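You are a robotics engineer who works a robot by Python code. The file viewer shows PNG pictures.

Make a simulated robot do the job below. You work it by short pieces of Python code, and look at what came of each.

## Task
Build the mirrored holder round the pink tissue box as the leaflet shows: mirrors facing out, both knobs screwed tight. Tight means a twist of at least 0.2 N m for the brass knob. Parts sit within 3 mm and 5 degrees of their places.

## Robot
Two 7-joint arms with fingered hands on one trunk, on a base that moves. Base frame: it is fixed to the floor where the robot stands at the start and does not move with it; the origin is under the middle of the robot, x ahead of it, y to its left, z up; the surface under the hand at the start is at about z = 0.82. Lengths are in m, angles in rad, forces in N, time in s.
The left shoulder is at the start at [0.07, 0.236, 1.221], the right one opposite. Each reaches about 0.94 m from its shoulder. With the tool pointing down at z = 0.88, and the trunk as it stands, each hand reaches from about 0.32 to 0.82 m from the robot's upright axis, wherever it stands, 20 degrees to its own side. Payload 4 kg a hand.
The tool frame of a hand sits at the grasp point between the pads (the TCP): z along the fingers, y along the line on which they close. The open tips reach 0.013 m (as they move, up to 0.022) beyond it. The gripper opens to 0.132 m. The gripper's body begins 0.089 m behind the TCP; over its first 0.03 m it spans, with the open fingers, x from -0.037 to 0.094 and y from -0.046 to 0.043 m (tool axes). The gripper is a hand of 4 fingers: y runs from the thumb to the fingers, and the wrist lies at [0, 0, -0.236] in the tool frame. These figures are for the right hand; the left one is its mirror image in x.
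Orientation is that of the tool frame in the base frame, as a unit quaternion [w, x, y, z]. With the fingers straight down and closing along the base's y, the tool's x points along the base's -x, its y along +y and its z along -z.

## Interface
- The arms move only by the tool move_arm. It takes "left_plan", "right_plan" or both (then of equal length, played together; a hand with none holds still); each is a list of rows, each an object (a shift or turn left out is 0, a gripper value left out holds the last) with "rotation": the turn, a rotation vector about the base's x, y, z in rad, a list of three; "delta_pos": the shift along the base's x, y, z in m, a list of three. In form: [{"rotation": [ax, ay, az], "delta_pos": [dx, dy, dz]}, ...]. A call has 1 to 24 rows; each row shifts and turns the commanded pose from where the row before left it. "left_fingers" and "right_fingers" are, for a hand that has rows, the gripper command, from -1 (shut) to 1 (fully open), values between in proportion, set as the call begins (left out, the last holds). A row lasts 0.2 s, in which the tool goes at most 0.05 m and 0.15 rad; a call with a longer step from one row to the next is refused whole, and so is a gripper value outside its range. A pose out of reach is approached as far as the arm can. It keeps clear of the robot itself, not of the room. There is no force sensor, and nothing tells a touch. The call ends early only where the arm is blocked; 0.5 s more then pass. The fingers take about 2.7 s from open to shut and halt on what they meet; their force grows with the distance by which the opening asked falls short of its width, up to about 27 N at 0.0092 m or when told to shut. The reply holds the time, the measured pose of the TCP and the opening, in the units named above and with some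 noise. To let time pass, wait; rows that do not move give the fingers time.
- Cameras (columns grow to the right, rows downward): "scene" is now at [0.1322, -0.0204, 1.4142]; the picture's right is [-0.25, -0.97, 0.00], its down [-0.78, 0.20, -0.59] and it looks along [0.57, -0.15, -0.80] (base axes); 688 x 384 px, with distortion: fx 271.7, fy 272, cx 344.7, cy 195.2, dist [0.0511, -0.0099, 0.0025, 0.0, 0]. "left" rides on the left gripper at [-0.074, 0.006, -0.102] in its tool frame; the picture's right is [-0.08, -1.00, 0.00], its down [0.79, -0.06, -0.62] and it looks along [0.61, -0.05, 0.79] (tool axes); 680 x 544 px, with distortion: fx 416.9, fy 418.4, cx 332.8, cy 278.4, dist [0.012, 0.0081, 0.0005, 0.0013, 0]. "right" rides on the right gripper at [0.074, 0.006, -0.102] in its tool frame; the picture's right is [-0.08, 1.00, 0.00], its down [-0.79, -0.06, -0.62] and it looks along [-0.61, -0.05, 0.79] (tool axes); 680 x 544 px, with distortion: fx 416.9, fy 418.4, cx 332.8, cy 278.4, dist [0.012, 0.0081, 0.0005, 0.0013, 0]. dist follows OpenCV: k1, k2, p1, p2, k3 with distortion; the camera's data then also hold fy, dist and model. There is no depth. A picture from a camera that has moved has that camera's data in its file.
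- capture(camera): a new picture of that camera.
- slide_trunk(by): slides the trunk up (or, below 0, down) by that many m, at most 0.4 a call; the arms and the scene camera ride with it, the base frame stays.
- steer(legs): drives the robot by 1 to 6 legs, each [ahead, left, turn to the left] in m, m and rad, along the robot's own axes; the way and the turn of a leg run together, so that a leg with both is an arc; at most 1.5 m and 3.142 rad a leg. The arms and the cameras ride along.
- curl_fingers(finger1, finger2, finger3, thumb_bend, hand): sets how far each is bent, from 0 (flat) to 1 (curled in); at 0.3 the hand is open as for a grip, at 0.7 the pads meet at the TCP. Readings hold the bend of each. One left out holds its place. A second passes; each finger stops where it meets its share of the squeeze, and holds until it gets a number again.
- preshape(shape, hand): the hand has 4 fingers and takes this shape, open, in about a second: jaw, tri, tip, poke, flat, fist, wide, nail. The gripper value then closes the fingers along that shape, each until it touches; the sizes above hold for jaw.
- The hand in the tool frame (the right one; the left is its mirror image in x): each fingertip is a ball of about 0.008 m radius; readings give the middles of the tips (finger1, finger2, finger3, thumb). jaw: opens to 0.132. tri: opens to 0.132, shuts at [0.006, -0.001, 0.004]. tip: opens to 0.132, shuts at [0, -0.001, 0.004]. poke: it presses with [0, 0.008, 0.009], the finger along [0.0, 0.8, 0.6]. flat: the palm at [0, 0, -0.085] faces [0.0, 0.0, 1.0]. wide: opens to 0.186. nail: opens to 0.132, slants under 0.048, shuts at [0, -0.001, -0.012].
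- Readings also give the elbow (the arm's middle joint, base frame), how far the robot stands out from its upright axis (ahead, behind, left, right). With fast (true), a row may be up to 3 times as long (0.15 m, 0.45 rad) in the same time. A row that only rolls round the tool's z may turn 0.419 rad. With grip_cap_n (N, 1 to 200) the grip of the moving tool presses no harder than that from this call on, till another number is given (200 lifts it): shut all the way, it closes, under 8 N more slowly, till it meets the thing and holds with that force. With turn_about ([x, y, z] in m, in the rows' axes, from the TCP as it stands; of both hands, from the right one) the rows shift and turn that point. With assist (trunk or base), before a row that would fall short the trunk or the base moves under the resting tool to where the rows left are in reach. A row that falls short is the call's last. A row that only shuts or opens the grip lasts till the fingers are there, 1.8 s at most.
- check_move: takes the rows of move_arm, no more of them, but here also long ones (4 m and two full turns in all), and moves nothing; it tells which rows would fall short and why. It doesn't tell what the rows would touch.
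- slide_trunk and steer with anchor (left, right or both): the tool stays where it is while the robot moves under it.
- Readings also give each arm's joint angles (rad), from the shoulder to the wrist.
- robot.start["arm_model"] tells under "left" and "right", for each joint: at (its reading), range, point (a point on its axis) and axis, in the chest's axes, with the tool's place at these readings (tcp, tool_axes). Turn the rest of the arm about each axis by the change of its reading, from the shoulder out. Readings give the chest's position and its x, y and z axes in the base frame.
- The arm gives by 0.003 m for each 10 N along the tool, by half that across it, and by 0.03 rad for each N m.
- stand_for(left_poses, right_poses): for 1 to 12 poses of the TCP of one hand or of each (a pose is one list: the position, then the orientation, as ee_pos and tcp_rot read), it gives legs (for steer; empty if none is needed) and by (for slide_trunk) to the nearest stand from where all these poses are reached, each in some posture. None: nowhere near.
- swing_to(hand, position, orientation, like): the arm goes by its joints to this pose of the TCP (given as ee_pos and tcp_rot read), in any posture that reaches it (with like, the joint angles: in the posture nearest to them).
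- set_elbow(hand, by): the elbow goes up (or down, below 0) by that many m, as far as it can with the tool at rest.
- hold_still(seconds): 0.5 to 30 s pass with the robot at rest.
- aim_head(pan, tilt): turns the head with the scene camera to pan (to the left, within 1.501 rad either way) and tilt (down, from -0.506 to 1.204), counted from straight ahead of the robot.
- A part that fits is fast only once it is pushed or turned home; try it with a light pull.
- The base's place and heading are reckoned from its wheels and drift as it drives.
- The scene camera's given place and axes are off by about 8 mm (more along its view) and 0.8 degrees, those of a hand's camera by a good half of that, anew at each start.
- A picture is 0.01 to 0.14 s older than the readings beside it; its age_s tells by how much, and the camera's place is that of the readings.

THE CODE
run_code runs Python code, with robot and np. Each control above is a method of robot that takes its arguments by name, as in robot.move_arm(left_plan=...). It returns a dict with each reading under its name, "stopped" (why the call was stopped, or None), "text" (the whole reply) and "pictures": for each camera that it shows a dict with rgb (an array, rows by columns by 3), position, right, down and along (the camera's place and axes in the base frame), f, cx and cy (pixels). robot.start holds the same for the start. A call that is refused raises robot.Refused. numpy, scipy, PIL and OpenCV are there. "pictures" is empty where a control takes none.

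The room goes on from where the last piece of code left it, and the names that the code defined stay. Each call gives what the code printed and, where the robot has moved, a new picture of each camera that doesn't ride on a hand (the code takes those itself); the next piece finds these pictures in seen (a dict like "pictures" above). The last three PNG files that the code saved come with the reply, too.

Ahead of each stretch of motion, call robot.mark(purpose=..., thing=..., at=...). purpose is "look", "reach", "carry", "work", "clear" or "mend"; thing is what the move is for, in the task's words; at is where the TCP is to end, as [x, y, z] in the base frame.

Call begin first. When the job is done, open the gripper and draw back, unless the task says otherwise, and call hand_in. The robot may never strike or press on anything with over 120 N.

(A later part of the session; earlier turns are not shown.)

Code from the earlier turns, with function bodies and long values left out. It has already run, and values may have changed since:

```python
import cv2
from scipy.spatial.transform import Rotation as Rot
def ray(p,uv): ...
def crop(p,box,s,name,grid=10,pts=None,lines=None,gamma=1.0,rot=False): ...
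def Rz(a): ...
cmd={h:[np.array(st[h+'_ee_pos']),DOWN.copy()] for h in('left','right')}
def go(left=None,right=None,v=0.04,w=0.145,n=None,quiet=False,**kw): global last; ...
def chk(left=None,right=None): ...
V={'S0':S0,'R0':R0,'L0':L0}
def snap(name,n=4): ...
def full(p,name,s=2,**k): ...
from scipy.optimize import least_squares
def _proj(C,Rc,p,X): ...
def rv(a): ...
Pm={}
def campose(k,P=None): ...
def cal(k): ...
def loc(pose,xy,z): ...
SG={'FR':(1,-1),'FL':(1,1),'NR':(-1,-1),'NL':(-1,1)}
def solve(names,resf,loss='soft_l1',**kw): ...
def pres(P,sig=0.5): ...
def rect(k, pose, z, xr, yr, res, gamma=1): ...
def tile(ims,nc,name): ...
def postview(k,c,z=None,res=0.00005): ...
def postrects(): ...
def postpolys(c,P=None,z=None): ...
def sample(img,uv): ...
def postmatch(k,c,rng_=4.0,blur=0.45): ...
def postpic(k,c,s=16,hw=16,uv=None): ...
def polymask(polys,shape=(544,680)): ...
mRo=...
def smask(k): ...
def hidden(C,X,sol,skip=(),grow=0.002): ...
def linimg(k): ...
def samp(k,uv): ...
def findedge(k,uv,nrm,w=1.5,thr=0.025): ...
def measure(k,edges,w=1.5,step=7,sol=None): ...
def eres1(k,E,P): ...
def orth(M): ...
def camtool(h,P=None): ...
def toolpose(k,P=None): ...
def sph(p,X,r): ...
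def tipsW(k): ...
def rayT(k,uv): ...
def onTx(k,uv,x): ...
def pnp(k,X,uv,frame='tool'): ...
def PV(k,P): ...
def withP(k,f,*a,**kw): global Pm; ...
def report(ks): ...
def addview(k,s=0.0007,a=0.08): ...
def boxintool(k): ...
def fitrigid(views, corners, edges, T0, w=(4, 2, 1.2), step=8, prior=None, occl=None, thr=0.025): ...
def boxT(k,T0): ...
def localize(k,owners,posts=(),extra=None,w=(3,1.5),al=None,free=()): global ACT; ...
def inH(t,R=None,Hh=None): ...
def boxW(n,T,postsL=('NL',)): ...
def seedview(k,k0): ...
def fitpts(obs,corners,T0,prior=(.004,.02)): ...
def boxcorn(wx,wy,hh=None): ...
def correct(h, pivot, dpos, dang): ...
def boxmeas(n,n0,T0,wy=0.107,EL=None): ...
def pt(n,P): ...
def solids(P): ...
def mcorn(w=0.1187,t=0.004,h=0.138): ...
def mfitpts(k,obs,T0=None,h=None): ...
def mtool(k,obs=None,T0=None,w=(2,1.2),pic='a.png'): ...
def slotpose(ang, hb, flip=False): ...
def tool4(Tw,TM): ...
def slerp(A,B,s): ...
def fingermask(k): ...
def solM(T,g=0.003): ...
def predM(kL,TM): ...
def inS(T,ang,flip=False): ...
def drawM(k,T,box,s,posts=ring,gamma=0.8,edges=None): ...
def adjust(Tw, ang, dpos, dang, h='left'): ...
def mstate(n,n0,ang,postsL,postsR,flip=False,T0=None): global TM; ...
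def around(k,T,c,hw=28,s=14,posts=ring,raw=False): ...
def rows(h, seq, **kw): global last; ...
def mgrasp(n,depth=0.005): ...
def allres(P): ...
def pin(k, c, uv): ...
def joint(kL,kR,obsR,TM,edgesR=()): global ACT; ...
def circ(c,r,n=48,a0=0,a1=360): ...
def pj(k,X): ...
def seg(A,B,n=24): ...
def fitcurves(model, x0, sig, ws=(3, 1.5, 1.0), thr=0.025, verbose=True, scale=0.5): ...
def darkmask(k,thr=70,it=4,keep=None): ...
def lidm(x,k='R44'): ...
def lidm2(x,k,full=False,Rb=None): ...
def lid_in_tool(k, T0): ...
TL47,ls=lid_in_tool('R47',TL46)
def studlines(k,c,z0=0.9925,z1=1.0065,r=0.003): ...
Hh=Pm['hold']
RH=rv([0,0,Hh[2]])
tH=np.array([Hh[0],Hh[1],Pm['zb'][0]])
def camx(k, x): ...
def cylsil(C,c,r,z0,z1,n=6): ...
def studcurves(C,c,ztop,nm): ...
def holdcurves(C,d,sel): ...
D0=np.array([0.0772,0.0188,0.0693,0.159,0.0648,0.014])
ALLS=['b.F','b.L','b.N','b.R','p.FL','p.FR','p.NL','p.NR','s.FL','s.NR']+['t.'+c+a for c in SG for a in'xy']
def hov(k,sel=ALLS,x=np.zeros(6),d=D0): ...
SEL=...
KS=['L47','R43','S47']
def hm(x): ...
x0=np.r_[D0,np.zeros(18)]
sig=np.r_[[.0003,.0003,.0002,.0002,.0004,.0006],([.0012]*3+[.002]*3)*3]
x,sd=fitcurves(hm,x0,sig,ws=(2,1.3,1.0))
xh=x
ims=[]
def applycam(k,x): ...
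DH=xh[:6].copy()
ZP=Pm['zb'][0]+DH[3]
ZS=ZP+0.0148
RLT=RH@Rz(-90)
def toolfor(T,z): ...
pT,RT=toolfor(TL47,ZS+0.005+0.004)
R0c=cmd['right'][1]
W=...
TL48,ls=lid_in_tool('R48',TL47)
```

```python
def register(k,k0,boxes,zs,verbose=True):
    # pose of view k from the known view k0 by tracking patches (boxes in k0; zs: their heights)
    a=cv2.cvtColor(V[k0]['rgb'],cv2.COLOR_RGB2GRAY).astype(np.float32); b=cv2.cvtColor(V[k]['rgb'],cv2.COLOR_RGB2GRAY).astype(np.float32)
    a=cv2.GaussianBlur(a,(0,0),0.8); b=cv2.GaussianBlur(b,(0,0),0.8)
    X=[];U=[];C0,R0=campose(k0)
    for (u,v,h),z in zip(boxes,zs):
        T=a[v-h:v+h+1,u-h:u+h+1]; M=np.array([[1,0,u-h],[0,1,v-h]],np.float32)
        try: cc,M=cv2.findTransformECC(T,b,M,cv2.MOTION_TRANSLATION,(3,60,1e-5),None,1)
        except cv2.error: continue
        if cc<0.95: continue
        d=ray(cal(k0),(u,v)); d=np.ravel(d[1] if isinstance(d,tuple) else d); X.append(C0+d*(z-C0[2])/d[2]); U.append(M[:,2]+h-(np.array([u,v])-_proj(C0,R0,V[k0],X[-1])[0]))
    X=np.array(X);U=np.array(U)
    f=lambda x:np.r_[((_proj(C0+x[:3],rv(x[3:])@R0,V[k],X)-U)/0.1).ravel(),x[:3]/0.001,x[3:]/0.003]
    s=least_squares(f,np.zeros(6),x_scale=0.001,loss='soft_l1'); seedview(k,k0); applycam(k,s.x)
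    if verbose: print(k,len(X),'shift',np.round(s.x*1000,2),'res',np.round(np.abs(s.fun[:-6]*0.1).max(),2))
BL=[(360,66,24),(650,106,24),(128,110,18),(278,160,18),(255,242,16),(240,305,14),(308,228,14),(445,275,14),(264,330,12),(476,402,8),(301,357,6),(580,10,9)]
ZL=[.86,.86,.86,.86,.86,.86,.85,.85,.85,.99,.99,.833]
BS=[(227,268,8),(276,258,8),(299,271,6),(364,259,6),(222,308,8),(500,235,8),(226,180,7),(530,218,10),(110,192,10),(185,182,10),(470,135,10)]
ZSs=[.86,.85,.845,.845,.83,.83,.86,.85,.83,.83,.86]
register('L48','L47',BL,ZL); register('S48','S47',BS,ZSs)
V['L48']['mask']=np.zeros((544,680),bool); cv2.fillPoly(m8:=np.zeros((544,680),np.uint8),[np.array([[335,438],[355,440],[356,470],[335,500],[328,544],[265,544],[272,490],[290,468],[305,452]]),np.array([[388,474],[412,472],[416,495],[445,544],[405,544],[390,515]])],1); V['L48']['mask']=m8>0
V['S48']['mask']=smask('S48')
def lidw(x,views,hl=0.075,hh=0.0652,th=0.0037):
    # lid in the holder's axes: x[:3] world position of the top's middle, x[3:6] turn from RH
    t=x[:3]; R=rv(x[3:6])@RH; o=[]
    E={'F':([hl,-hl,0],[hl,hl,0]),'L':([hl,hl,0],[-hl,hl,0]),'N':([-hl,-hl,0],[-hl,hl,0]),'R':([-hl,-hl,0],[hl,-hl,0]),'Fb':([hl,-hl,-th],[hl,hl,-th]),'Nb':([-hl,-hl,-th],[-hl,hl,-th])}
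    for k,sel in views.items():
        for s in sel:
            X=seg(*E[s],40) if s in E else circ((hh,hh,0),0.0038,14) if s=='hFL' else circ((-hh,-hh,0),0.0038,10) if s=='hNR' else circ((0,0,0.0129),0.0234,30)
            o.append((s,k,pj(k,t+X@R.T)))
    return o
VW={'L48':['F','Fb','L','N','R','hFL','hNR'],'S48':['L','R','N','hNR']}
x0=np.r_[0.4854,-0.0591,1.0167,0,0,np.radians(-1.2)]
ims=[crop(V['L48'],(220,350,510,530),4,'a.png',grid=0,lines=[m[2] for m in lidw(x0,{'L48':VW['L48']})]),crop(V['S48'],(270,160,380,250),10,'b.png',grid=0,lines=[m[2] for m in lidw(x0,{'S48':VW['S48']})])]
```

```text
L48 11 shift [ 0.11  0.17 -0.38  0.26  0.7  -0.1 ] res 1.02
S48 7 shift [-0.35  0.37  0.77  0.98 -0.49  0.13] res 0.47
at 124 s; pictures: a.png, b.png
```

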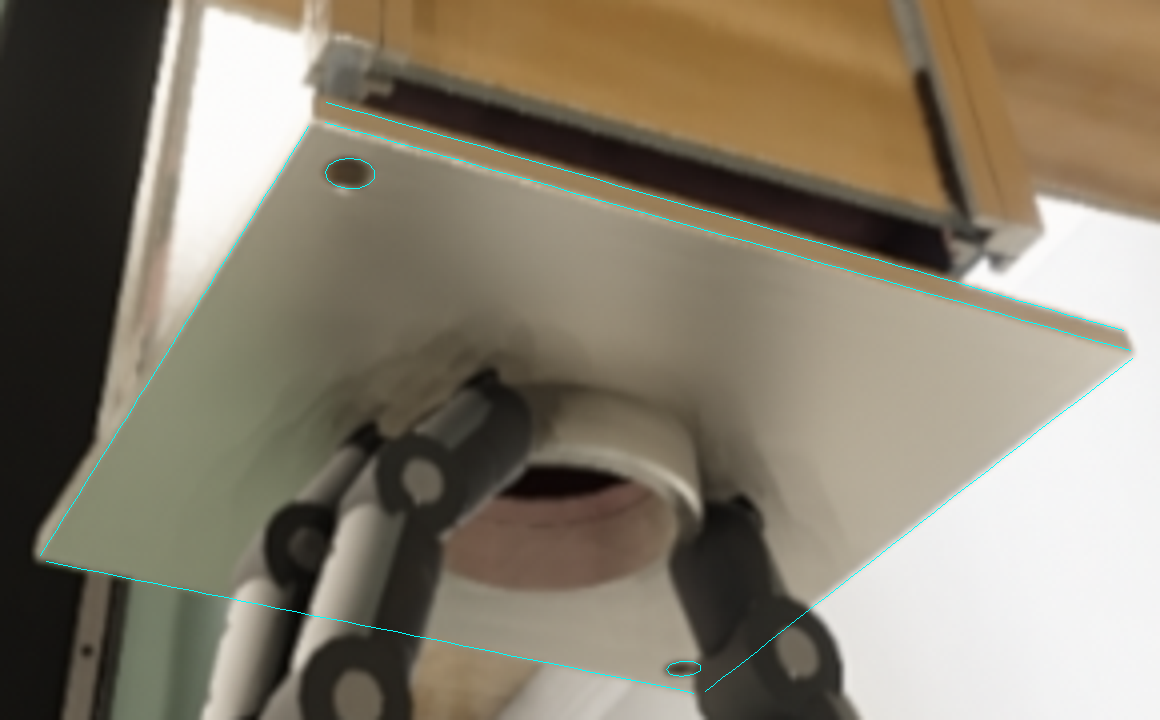

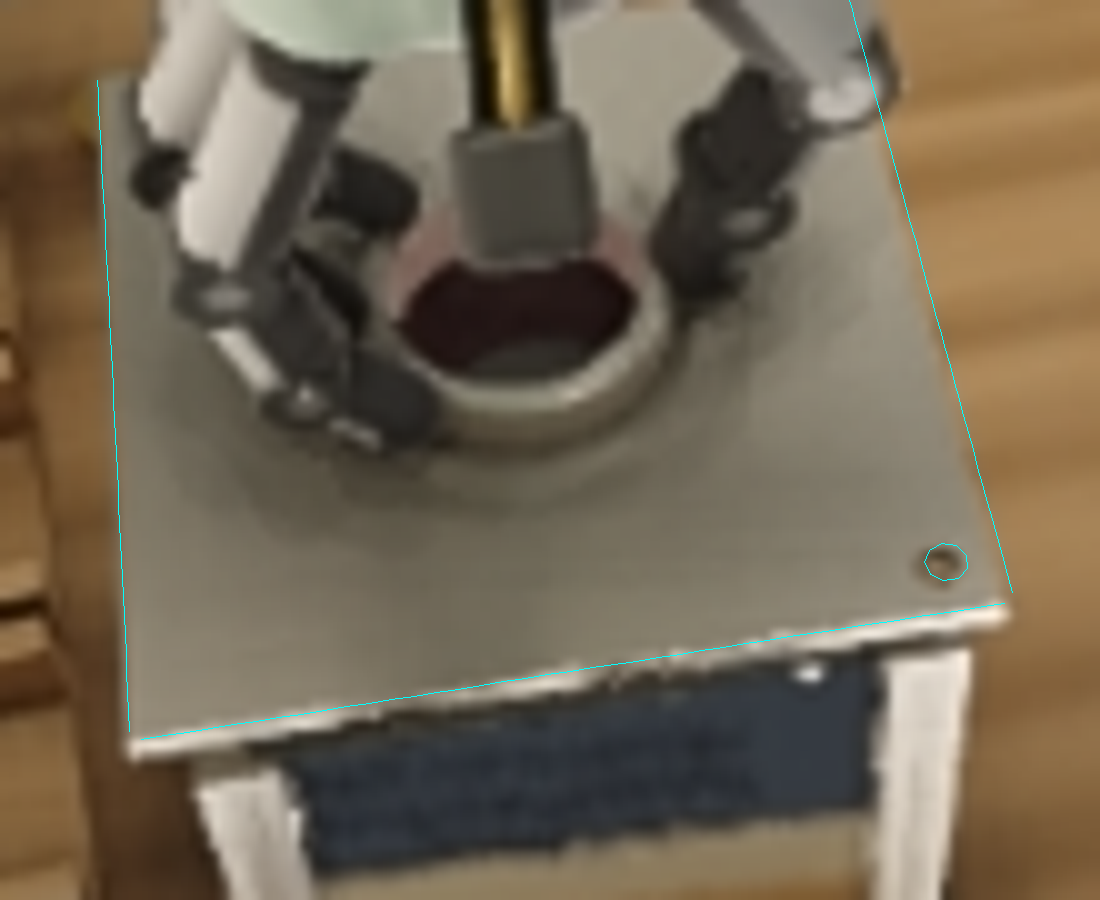

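```python
def lidrep(x):
    R=rv(x[3:6])@RH
    print('centre in H mm',np.round((x[:3]-tH)@RH*1000,2),'ang',np.round(np.degrees(x[3:6]@RH),2))
    for n in('FL','NR'):
        g=np.array([*SG[n],0])*0.0652; print('  hole',n,'minus stud',np.round(((x[:3]+R@g-tH)@RH-g)[:2]*1000,2),'bottom over tip',np.round(((x[:3]+R@g)[2]-0.004-ZS)*1000,1))
V['S48']['mask'][:]=False; V['S48']['mask'][:176,350:]=True; V['S48']['mask'][:,284:350][:222]=True
for vw in(VW,{'L48':VW['L48']},{'S48':VW['S48']}):
    x,sd=fitcurves(lambda x:lidw(x,vw),x0,[.001]*3+[.003,.003,.01],ws=(1.5,1.0,1.0)); lidrep(x); print(np.round(sd*1000,2))
    if vw is VW: xw48=x
ims=[]
for (u,v) in[(303,385),(500,436),(232,487),(391,517)]:
    ims.append(crop(V['L48'],(u-18,v-18,u+18,v+18),14,'t.png',grid=0,lines=[m[2] for m in lidw(xw48,{'L48':VW['L48']})]+hov('L48',SEL['L47'],d=DH)))
for (u,v) in[(301,362),(472,408)]:
    ims.append(crop(V['L48'],(u-18,v-18,u+18,v+18),14,'t.png',grid=0,lines=[m[2] for m in lidw(xw48,{'L48':VW['L48']})]+hov('L48',SEL['L47'],d=DH)))
tile(ims,3,'a.png')
```

```text
L48/F:39(0.17,0.20) L48/Fb:39(-0.59,0.08) L48/L:38(0.18,0.14) L48/N:25(0.06,0.15) L48/R:28(0.08,0.02) L48/hFL:11(0.21,0.18) L48/hNR:5(0.33,0.10) S48/L:40(-0.05,0.09) S48/R:27(0.63,0.08) S48/N:24(-0.04,0.05) S48/hNR:10(0.08,0.50)
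centre in H mm [  0.25  -0.22 183.14] ang [ 0.08  0.13 -1.4 ]
  hole FL minus stud [ 1.82 -1.83] bottom over tip 5.2
  hole NR minus stud [-1.32  1.39] bottom over tip 5.3
[0.18 0.11 0.11 1.14 1.01 1.43]
L48/F:39(0.17,0.22) L48/Fb:39(-0.58,0.11) L48/L:38(-0.01,0.07) L48/N:25(0.09,0.15) L48/R:28(0.13,0.08) L48/hFL:11(0.19,0.20) L48/hNR:5(0.19,0.08)
centre in H mm [ -0.09  -0.51 182.9 ] ang [-0.    0.16 -1.27]
  hole FL minus stud [ 1.34 -1.97] bottom over tip 4.8
  hole NR minus stud [-1.51  0.95] bottom over tip 5.2
[0.38 0.16 0.23 1.41 1.09 1.52]
S48/L:40(0.13,0.10) S48/R:27(0.14,0.08) S48/N:40(0.41,0.11) S48/hNR:7(-0.49,0.25)
centre in H mm [ -1.11   0.44 181.43] ang [-0.05 -0.04 -1.15]
  hole FL minus stud [ 0.18 -0.88] bottom over tip 3.5
  hole NR minus stud [-2.4   1.76] bottom over tip 3.5
[0.5  0.23 0.7  2.95 2.97 4.  ]
at 124 s; pictures: t.png, a.png
```

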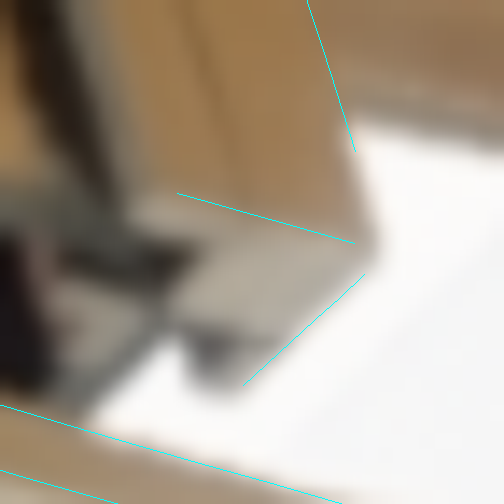

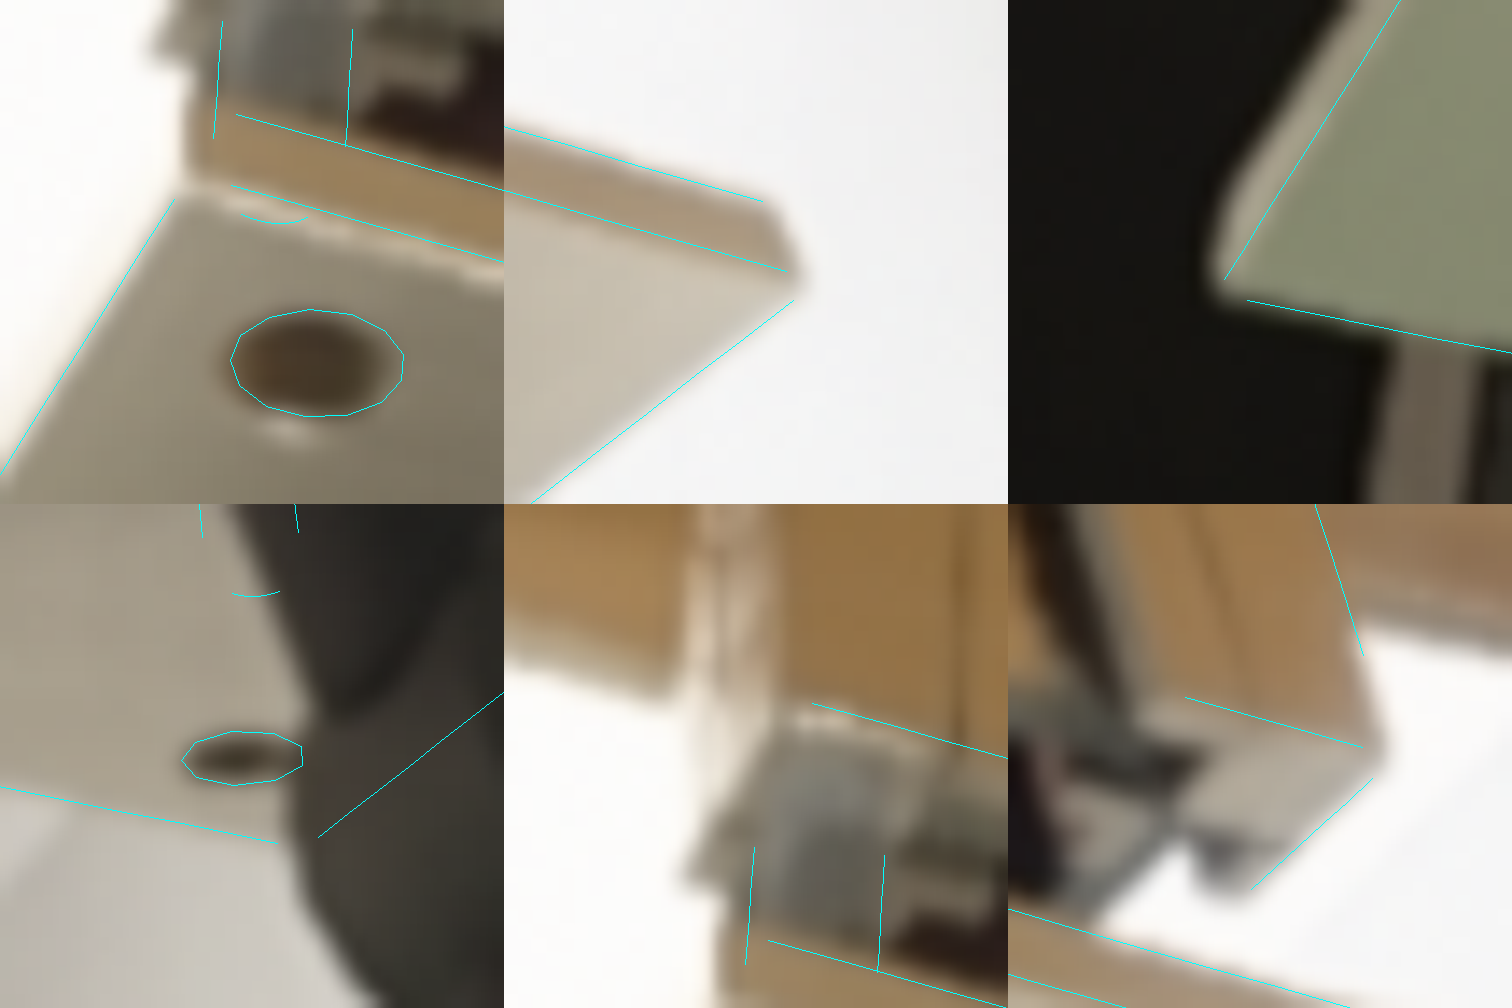

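```python
piv=xw48[:3]
p1,R1=correct('right',piv,[0.0,0.0002,-0.0025],[0,-0.1,1.55])
r=rows('right',[(p1,R1),(p1-[0,0,0.002],R1),(p1-[0,0,0.004],R1),(p1-[0,0,0.0055],R1)])
for k in('L49','R49','S49'): snap(k,6); addview(k)
TL49,ls=lid_in_tool('R49',TL48)
register('L49','L47',BL,ZL); register('S49','S47',BS,ZSs)
V['L49']['mask']=np.roll(V['L48']['mask'],-8,0)|V['L48']['mask']; V['S49']['mask']=V['S48']['mask']
VW={'L49':['F','Fb','L','N','R','hFL','hNR'],'S49':['L','R','N']}
x0=np.r_[xw48[:3]-[0,0,0.008],0,0,0]
for vw in(VW,{'L49':VW['L49']}):
    x,sd=fitcurves(lambda x:lidw(x,vw,th=0.004),x0,[.001]*3+[.01,.01,.01],ws=(3,1.5,1.0)); lidrep(x)
    if vw is VW: xw49=x
crop(V['L49'],(220,345,510,525),4,'a.png',grid=0,lines=[m[2] for m in lidw(xw49,{'L49':['F','L','N','R']})])
ims=[crop(V['L49'],(u-18,v-18,u+18,v+18),14,'t.png',grid=0) for u,v in[(303,380),(391,507)]]+[crop(V['S49'],(352,206,376,230),21,'t.png',grid=0),crop(V['R49'],(20,0,70,30),10,'t.png',grid=0)]
tile(ims,2,'b.png')
```

```text
t 124.5 stopped None
  right [0.486, -0.0591, 1.0263] err mm [ 0.  -0.   3.3] deg [ 0.09  0.1  -0.06] gap 0.0434 q [2.197, 0.38, -1.915, 2.053, -1.185, 0.461, 1.703]
R49/F:23(-0.00,0.21) R49/L:32(-0.15,0.08) R49/N:11(0.03,0.10) R49/ci:29(0.21,0.13) R49/co:9(0.06,0.06)
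lid in tool [ 1.05  0.33 14.41] change deg [-0.25 -0.17 -0.09] world [ 0.4854 -0.058   1.0123] tilt [  0.68  -0.04 -93.37]
L49 11 shift [-1.07  0.61  0.72 -0.44 -1.48  0.21] res 1.09
S49 7 shift [-1.06  0.3   1.82  0.96 -0.14  0.09] res 0.4
L49/F:30(0.23,0.33) L49/Fb:28(-0.39,0.17) L49/L:15(0.03,0.10) L49/N:3(-0.21,0.19) L49/hFL:11(0.10,0.26) L49/hNR:2(-0.36,0.17) S49/L:40(-0.27,0.13) S49/R:28(-0.05,0.12) S49/N:40(0.16,0.08)
centre in H mm [ -0.06   0.55 174.32] ang [-0.13  0.19 -0.12]
  hole FL minus stud [0.07 0.41] bottom over tip -4.0
  hole NR minus stud [-0.2   0.68] bottom over tip -3.2
L49/F:28(0.25,0.29) L49/Fb:30(-0.29,0.14) L49/L:39(-0.04,0.12) L49/N:1(-0.01,0.00) L49/R:29(-0.06,0.08) L49/hFL:9(0.10,0.22)
centre in H mm [  2.41  -1.   175.92] ang [-0.64 -0.22  0.53]
  hole FL minus stud [ 1.81 -0.4 ] bottom over tip -2.5
  hole NR minus stud [ 3.01 -1.59] bottom over tip -1.5
at 125 s; pictures: scene, a.png, t.png, b.png
```

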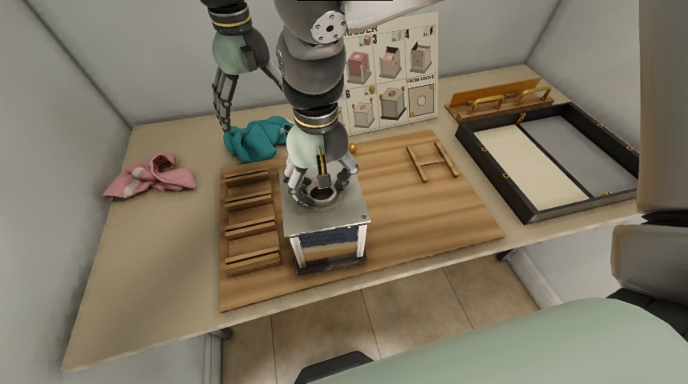

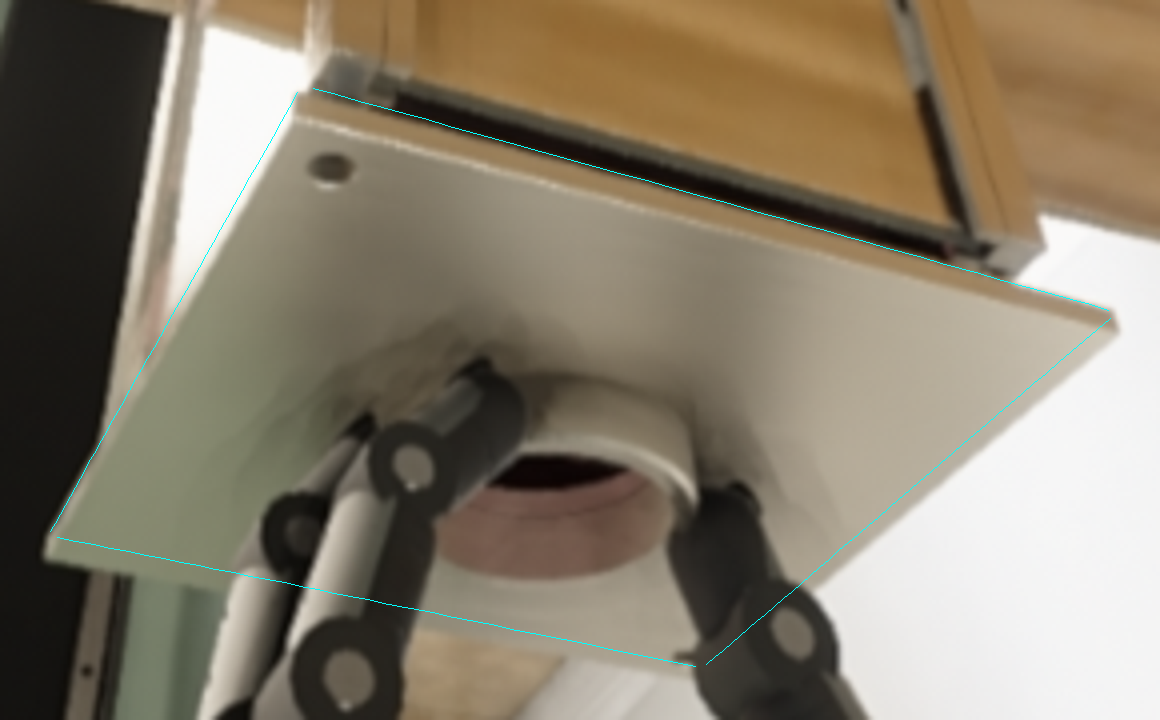

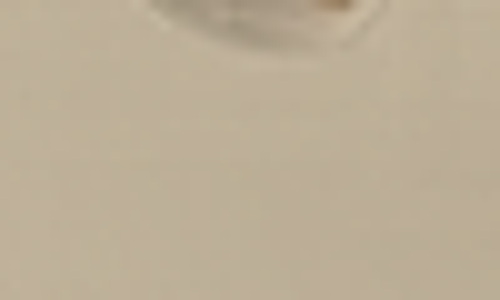

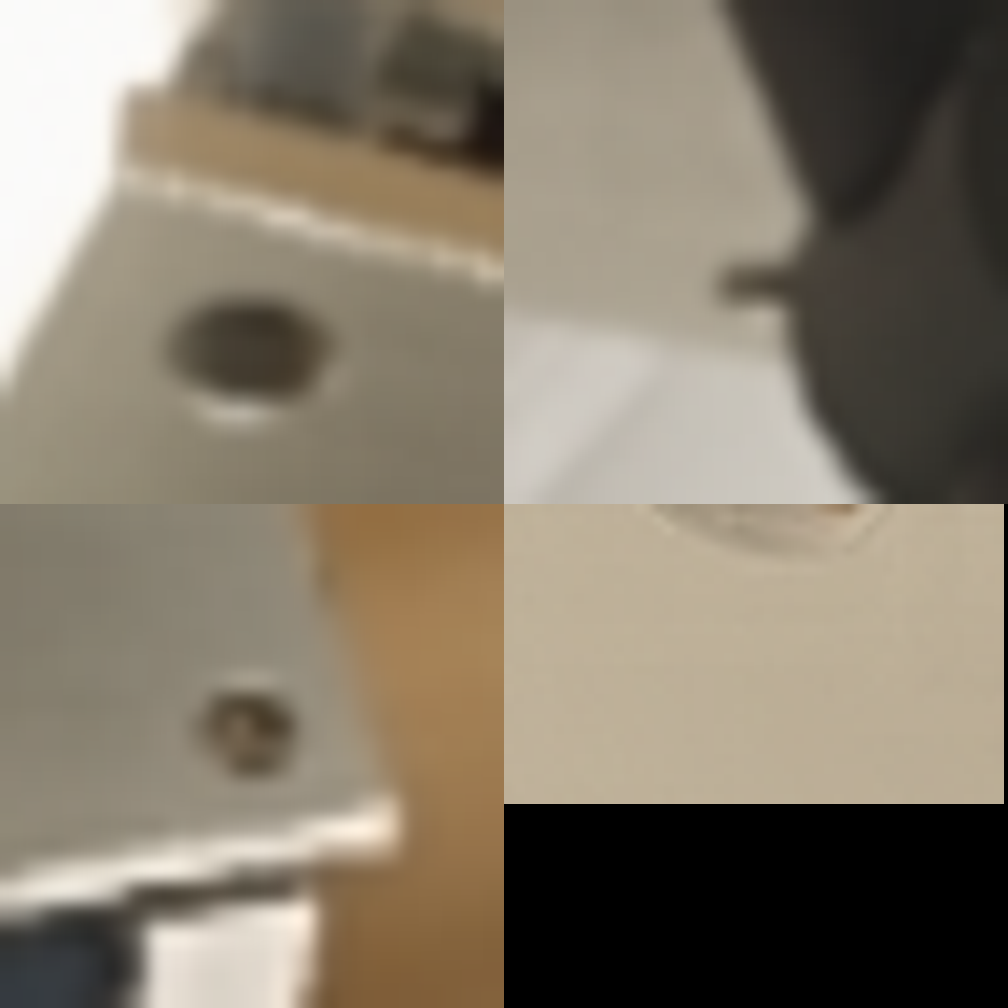

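```python
x0=np.r_[0.4854,-0.058,1.0118,0.005,0,0.005]
for vw in(VW,{'L49':VW['L49']},{'S49':VW['S49']+['hNR']}):
    x,sd=fitcurves(lambda x:lidw(x,vw,th=0.004),x0,[.001]*3+[.01,.01,.01],ws=(2,1.3,1.0)); lidrep(x)
    if vw is VW: xw49=x
L_=[m[2] for m in lidw(xw49,{'L49':VW['L49']},th=0.004)]+hov('L49',SEL['L47'],d=DH)
crop(V['L49'],(220,345,510,525),4,'a.png',grid=0,lines=L_)
ims=[crop(V['L49'],(u-18,v-18,u+18,v+18),14,'t.png',grid=0,lines=L_) for u,v in[(303,375),(391,507),(480,415)]]
S_=[m[2] for m in lidw(xw49,{'S49':VW['S49']+['hNR']},th=0.004)]+hov('S49',SEL['S47'],d=DH)
ims+=[crop(V['S49'],(u-12,v-12,u+12,v+12),21,'t.png',grid=0,lines=S_) for u,v in[(363,220),(289,236),(285,175)]]
tile(ims,3,'b.png')
print(V['L47']['rd']['chest position'],V['L48']['rd']['chest position'],V['L49']['rd']['chest position'],V['L47']['rd']['chest axes'],V['L49']['rd']['chest axes'])
print(V['L47']['position'],V['L48']['position'],V['L49']['position'])
```

```text
L49/F:39(0.02,0.16) L49/Fb:40(-0.37,0.07) L49/L:36(0.08,0.08) L49/N:23(0.06,0.08) L49/R:28(-0.02,0.11) L49/hFL:12(0.24,0.27) L49/hNR:3(0.45,0.08) S49/L:40(-0.19,0.05) S49/R:26(0.60,0.03) S49/N:31(0.74,0.09)
centre in H mm [ -0.8    0.2  178.07] ang [ 0.22 -0.05  0.37]
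  hole FL minus stud [-1.23  0.62] bottom over tip 0.5
  hole NR minus stud [-0.38 -0.22] bottom over tip -0.1
L49/F:39(0.11,0.22) L49/Fb:40(-0.27,0.10) L49/L:37(0.02,0.09) L49/N:23(0.06,0.10) L49/R:29(0.12,0.10) L49/hFL:12(0.22,0.25) L49/hNR:3(0.20,0.06)
centre in H mm [ -0.43   0.23 178.27] ang [ 0.26 -0.07  0.41]
  hole FL minus stud [-0.9   0.69] bottom over tip 0.7
  hole NR minus stud [ 0.04 -0.23] bottom over tip -0.0
S49/L:40(0.13,0.06) S49/R:28(0.11,0.04) S49/N:40(0.38,0.14) S49/hNR:10(0.09,0.60)
centre in H mm [ -0.65   0.97 176.95] ang [-0.06 -0.34  0.39]
  hole FL minus stud [-1.09  1.41] bottom over tip -0.6
  hole NR minus stud [-0.21  0.53] bottom over tip -1.3
[0.0562, -0.001, 1.2193] [0.0564, -0.0012, 1.2205] [0.0549, -0.0012, 1.222] [[1.0, 0.0006, -0.0046], [-0.0006, 1.0, 0.0018], [0.0046, -0.0018, 1.0]] [[1.0, 0.0005, -0.0035], [-0.0005, 1.0, 0.0006], [0.0035, -0.0005, 1.0]]
[0.7628 0.0498 1.1735] [0.7629 0.0503 1.1731] [0.7605 0.0508 1.1742]
at 125 s; pictures: a.png, t.png, b.png
```

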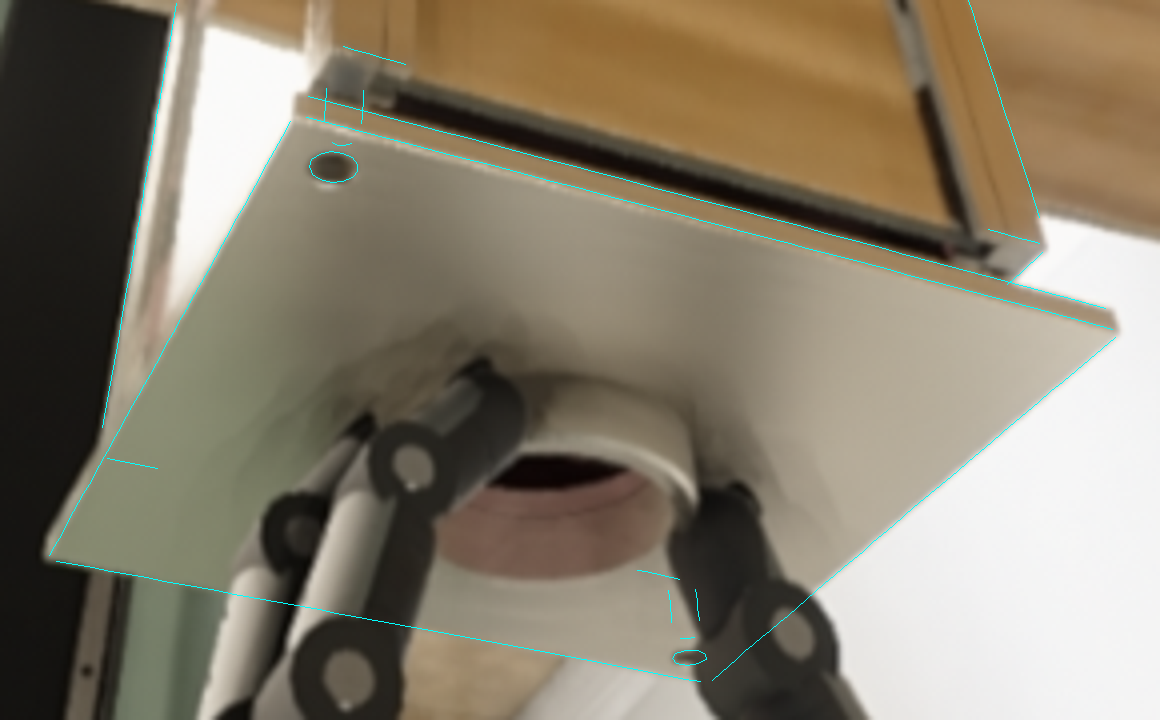

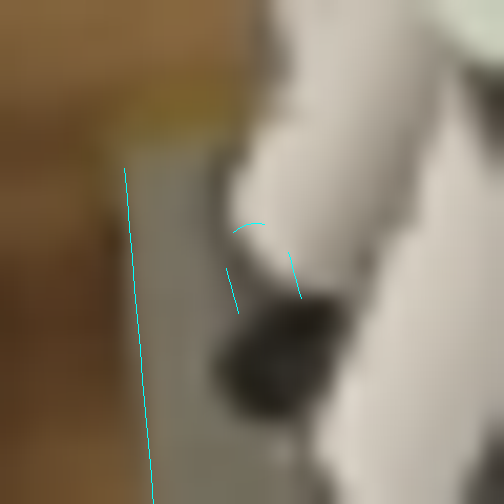

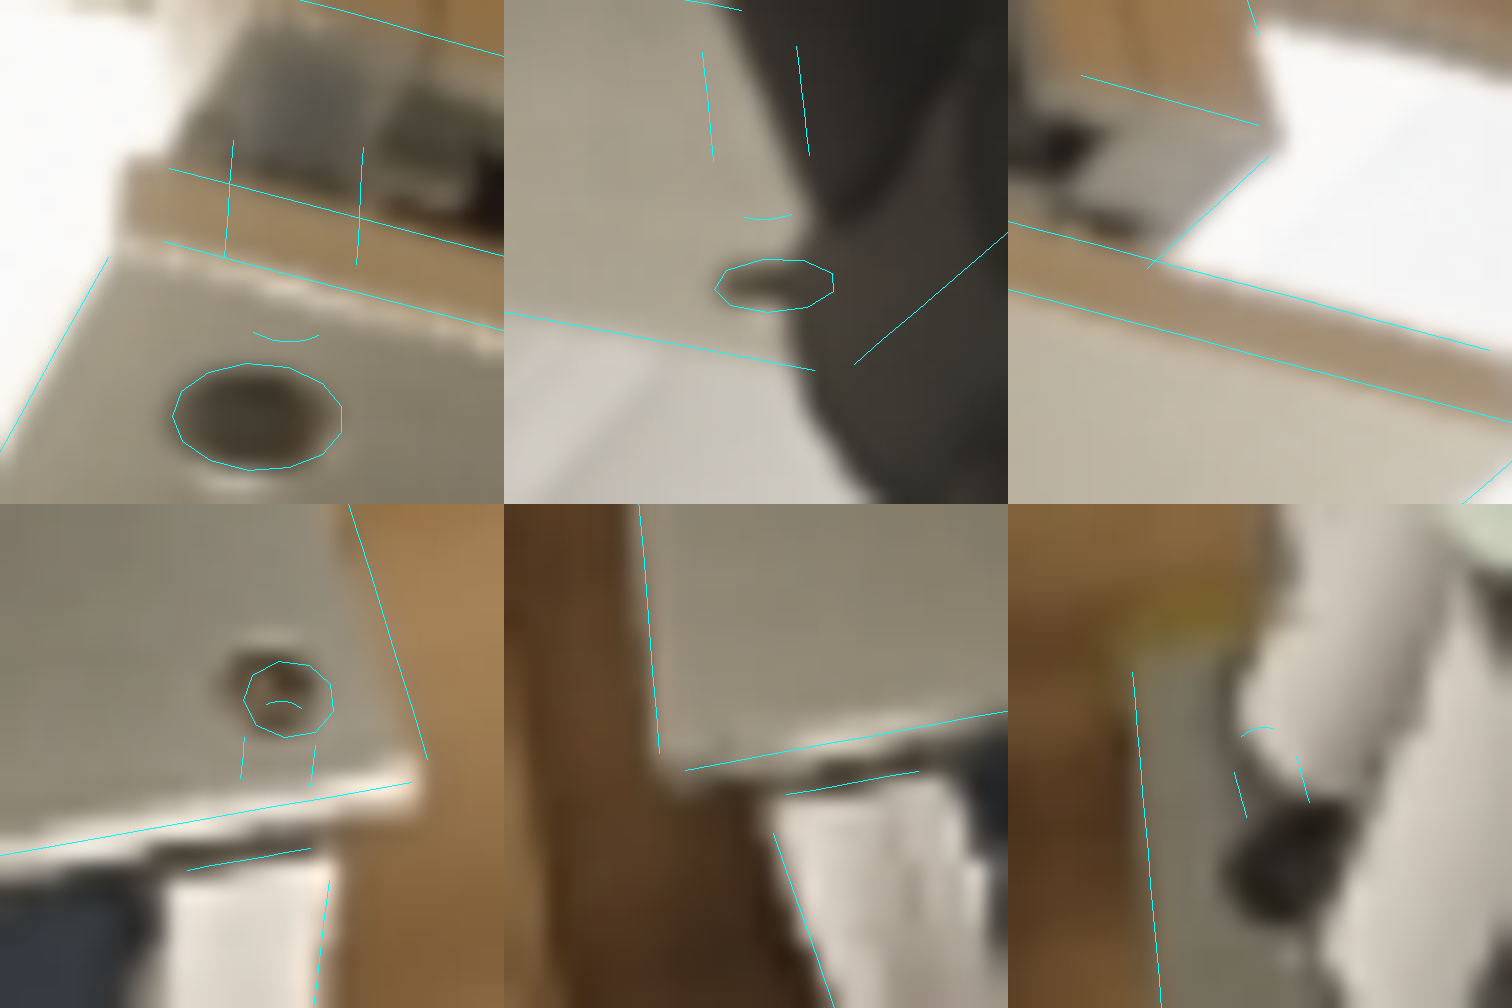

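```python
sNR=tH+RH@[-0.0652,-0.0652,0.178]; sFL=tH+RH@[0.0652,0.0652,0.178]
p1,R1=correct('right',sNR,[0.0001,-0.0001,0.002],[0,0,-0.45])
p0=cmd['right'][0]
r=rows('right',[(p0+[0,0,0.002],cmd['right'][1]),(p1,R1),(p1-[0,0,0.001],R1),(p1-[0,0,0.0025],R1),(p1-[0,0,0.004],R1)])
def lidlook(i,z,Tprev):
    L,R_,S='L%d'%i,'R%d'%i,'S%d'%i
    for k in(L,R_,S): snap(k,5); addview(k)
    T,ls=lid_in_tool(R_,Tprev)
    register(L,'L47',BL,ZL); register(S,'S47',BS,ZSs)
    tp,Rp=toolpose(R_); zz=(tp+Rp@T[0])[2]-0.0004
    V[L]['mask']=np.roll(V['L48']['mask'],int(round((zz-1.0167)*1250)),0); V[S]['mask']=V['S48']['mask']
    VW={L:['F','Fb','L','N','R','hFL'],S:['L','R']}
    x,sd=fitcurves(lambda x:lidw(x,VW,th=0.004),np.r_[0.4852,-0.0586,zz,0,0,0],[.001]*3+[.01,.01,.01],ws=(2.5,1.3,1.0)); lidrep(x)
    crop(V[L],(220,340,510,520),4,'a.png',grid=0,lines=[m[2] for m in lidw(x,{L:['F','L','N','R']})])
    u,v=pj(L,[*sFL[:2],zz])[0]; u2,v2=pj(L,[*sNR[:2],zz])[0]; u3,v3=pj(S,[*sNR[:2],zz])[0]
    tile([crop(V[L],(u-18,v-18,u+18,v+18),12,'t.png',grid=0),crop(V[L],(u2-18,v2-18,u2+18,v2+18),12,'t.png',grid=0),crop(V[S],(u3-12,v3-12,u3+12,v3+12),18,'t.png',grid=0)],3,'b.png')
    return T,x
TL50,xw50=lidlook(50,None,TL49)
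```

```text
t 125.9 stopped None
  right [0.4863, -0.0593, 1.0214] err mm [-0.3  0.4  0.4] deg [0.21 0.22 0.05] gap 0.043 q [2.187, 0.382, -1.918, 2.054, -1.183, 0.452, 1.709]
R50/F:23(-0.07,0.15) R50/L:33(-0.17,0.09) R50/N:13(0.05,0.10) R50/ci:45(0.16,0.12) R50/co:10(0.08,0.07) R50/cb:20(0.40,0.15)
lid in tool [ 1.33  0.38 14.72] change deg [ 0.31  0.82 -0.05] world [ 0.4856 -0.0585  1.0072] tilt [ -0.35   0.64 -93.67]
L50 9 shift [-0.87  0.48  0.26 -0.6  -0.3   0.46] res 0.44
S50 7 shift [-0.72  0.25  1.25  1.2  -0.15  0.  ] res 0.41
L50/F:40(0.00,0.13) L50/Fb:39(-0.20,0.05) L50/L:29(0.14,0.14) L50/N:22(0.03,0.12) L50/R:28(0.00,0.03) L50/hFL:10(0.01,0.18) S50/L:40(0.07,0.06) S50/R:28(0.36,0.06)
centre in H mm [  0.2    0.16 173.3 ] ang [ 0.07  0.87 -0.12]
  hole FL minus stud [0.33 0.02] bottom over tip -5.5
  hole NR minus stud [0.07 0.3 ] bottom over tip -3.7
at 126 s; pictures: scene, a.png, t.png, b.png
```

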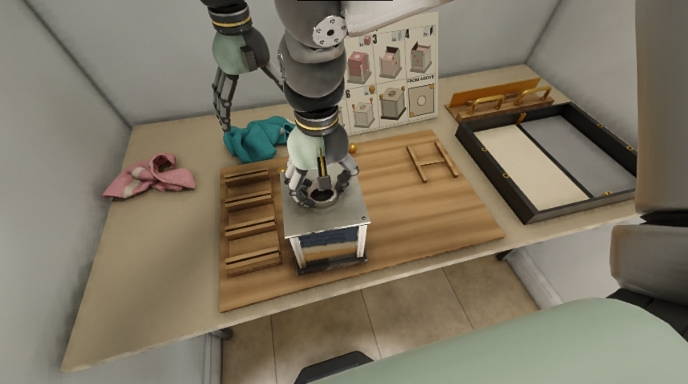

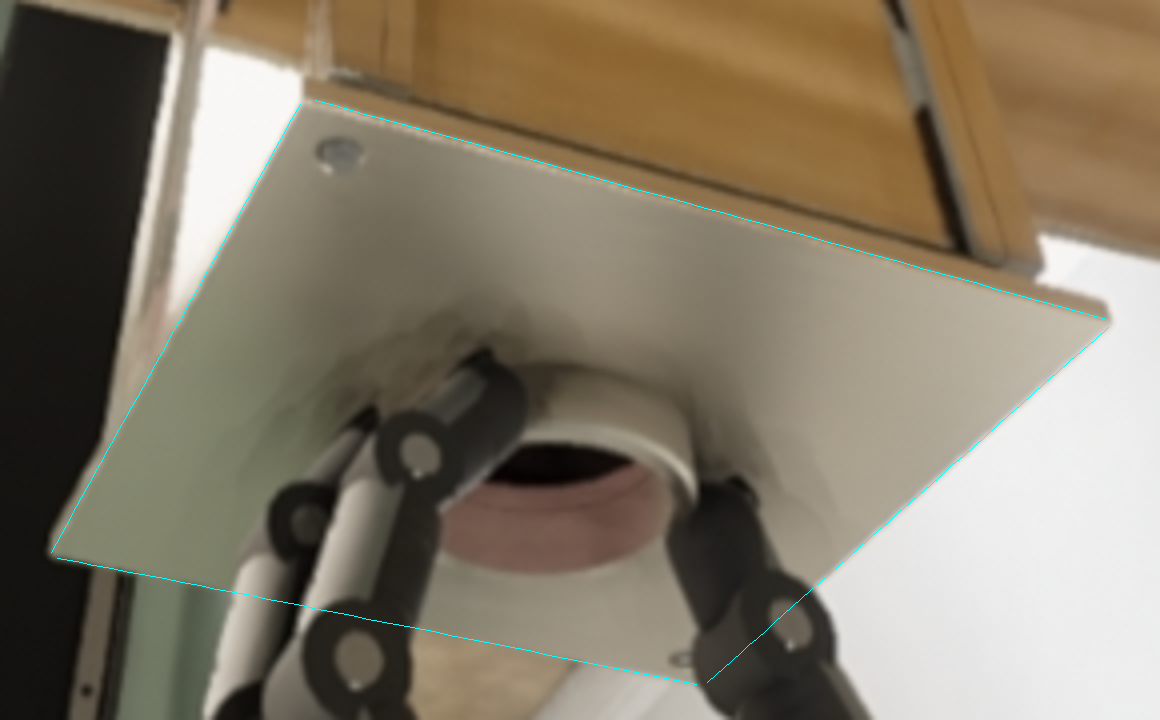

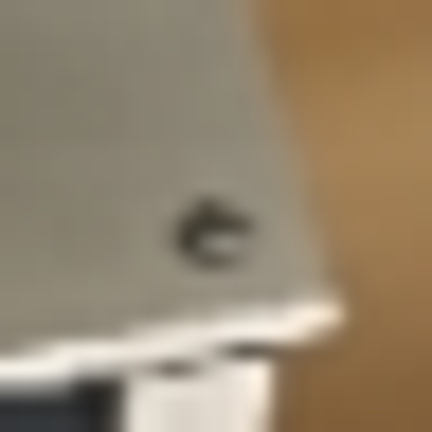

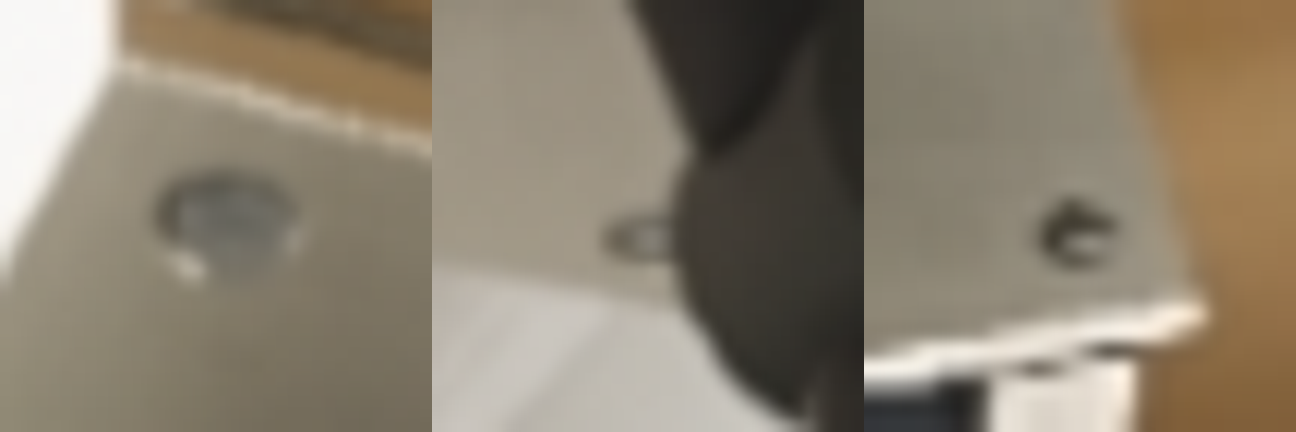

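```python
p1,R1=correct('right',xw50[:3],[-0.0002,-0.0003,-0.0112],[0,-0.5,0])
r=go(right=(p1,R1),v=0.004,n=4)
TL51,xw51=lidlook(51,None,TL50)
```

```text
t 127.0 stopped None
  right [0.4871, -0.0592, 1.0128] err mm [0.9 0.8 3. ] deg [ 0.11 -0.08  0.27] gap 0.043 q [2.171, 0.38, -1.925, 2.07, -1.176, 0.412, 1.719]
R51/F:24(-0.06,0.14) R51/L:33(-0.22,0.08) R51/N:12(0.07,0.08) R51/ci:43(0.17,0.12) R51/co:7(0.07,0.02) R51/cb:20(0.41,0.16)
lid in tool [ 1.38  0.42 14.59] change deg [-0.11  0.05  0.21] world [ 0.4861 -0.0589  0.9975] tilt [  0.33  -0.08 -93.66]
L51 10 shift [-1.31  0.46  0.61 -0.56 -1.28  0.13] res 0.75
S51 7 shift [-1.09  0.04  1.82  1.18 -0.15  0.15] res 0.32
L51/F:40(0.03,0.17) L51/Fb:39(-0.23,0.07) L51/L:32(0.17,0.08) L51/N:18(-0.00,0.10) L51/R:28(0.03,0.07) L51/hFL:13(0.44,0.25) S51/L:39(0.10,0.06) S51/R:31(0.34,0.08)
centre in H mm [ -0.18  -0.57 163.58] ang [0.1  0.07 0.  ]
  hole FL minus stud [-0.19 -0.56] bottom over tip -14.3
  hole NR minus stud [-0.18 -0.57] bottom over tip -14.4
at 127 s; pictures: scene, a.png, t.png, b.png
```

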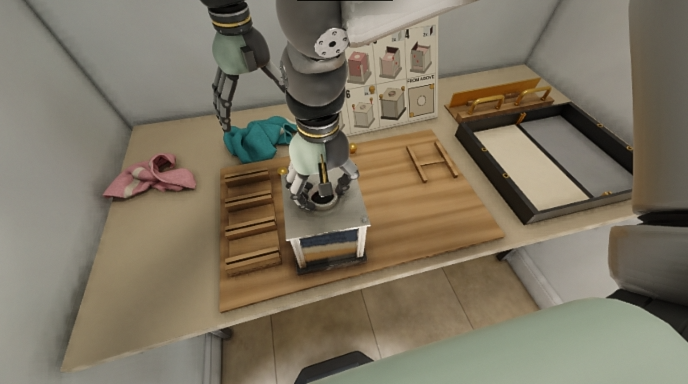

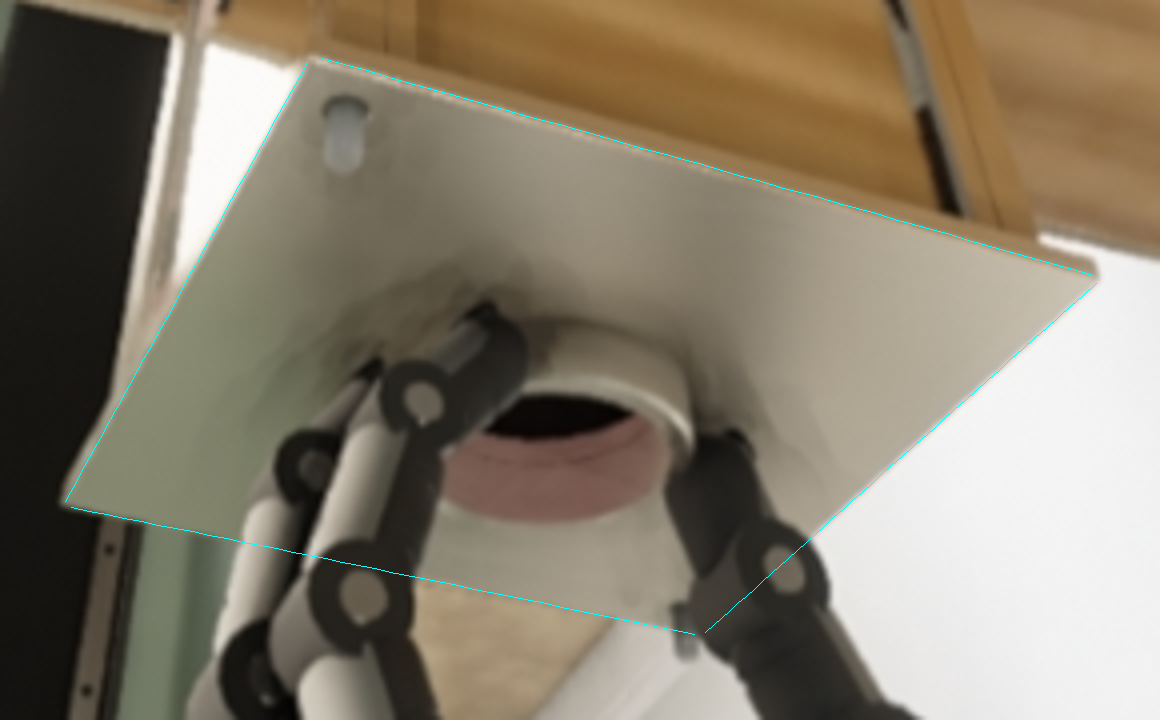

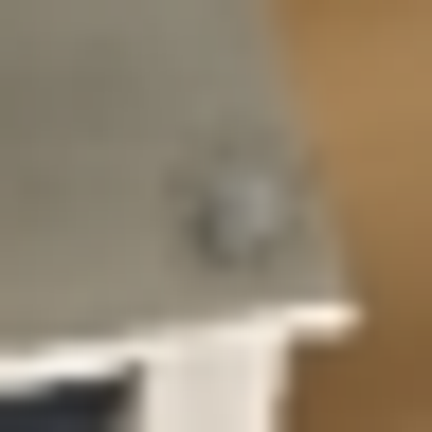

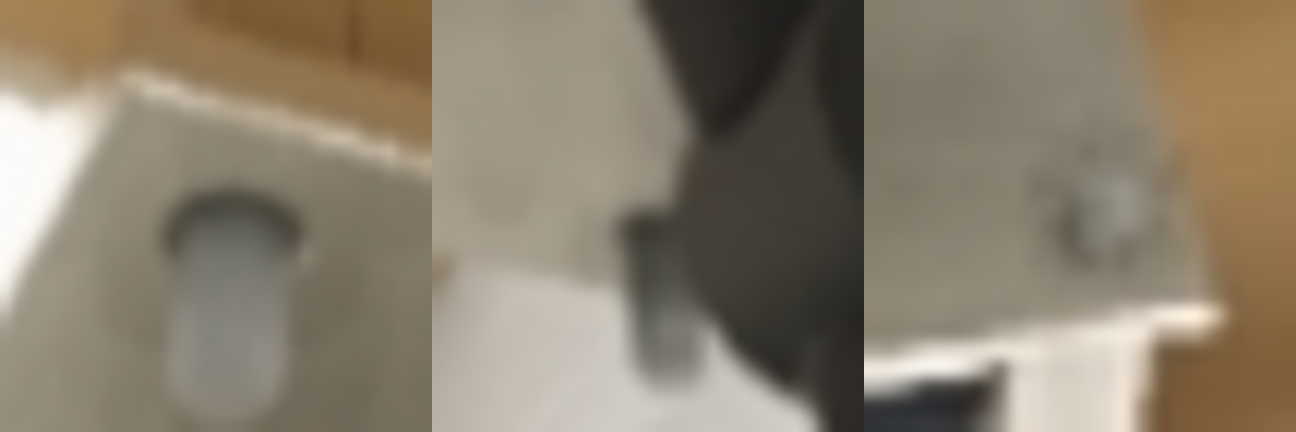

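```python
ims=[crop(V['R47'],(190,450,260,530),8,'t.png',grid=10,gamma=0.8),crop(V['R44'],(205,390,275,470),8,'t.png',grid=10,gamma=0.8),crop(V['R43'],(15,185,85,265),8,'t.png',grid=10,gamma=0.8),
     crop(V['L47'],(325,20,395,100),8,'t.png',grid=10,gamma=0.8),crop(V['L47'],(610,65,680,145),8,'t.png',grid=10,gamma=0.8),crop(V['R43'],(150,335,220,415),8,'t.png',grid=10,gamma=0.8)]
tile(ims,3,'a.png')
crop(V['R48'],(160,380,360,520),6,'b.png',grid=0,rot=True)
```

```text
at 127 s; pictures: t.png, a.png, b.png
```

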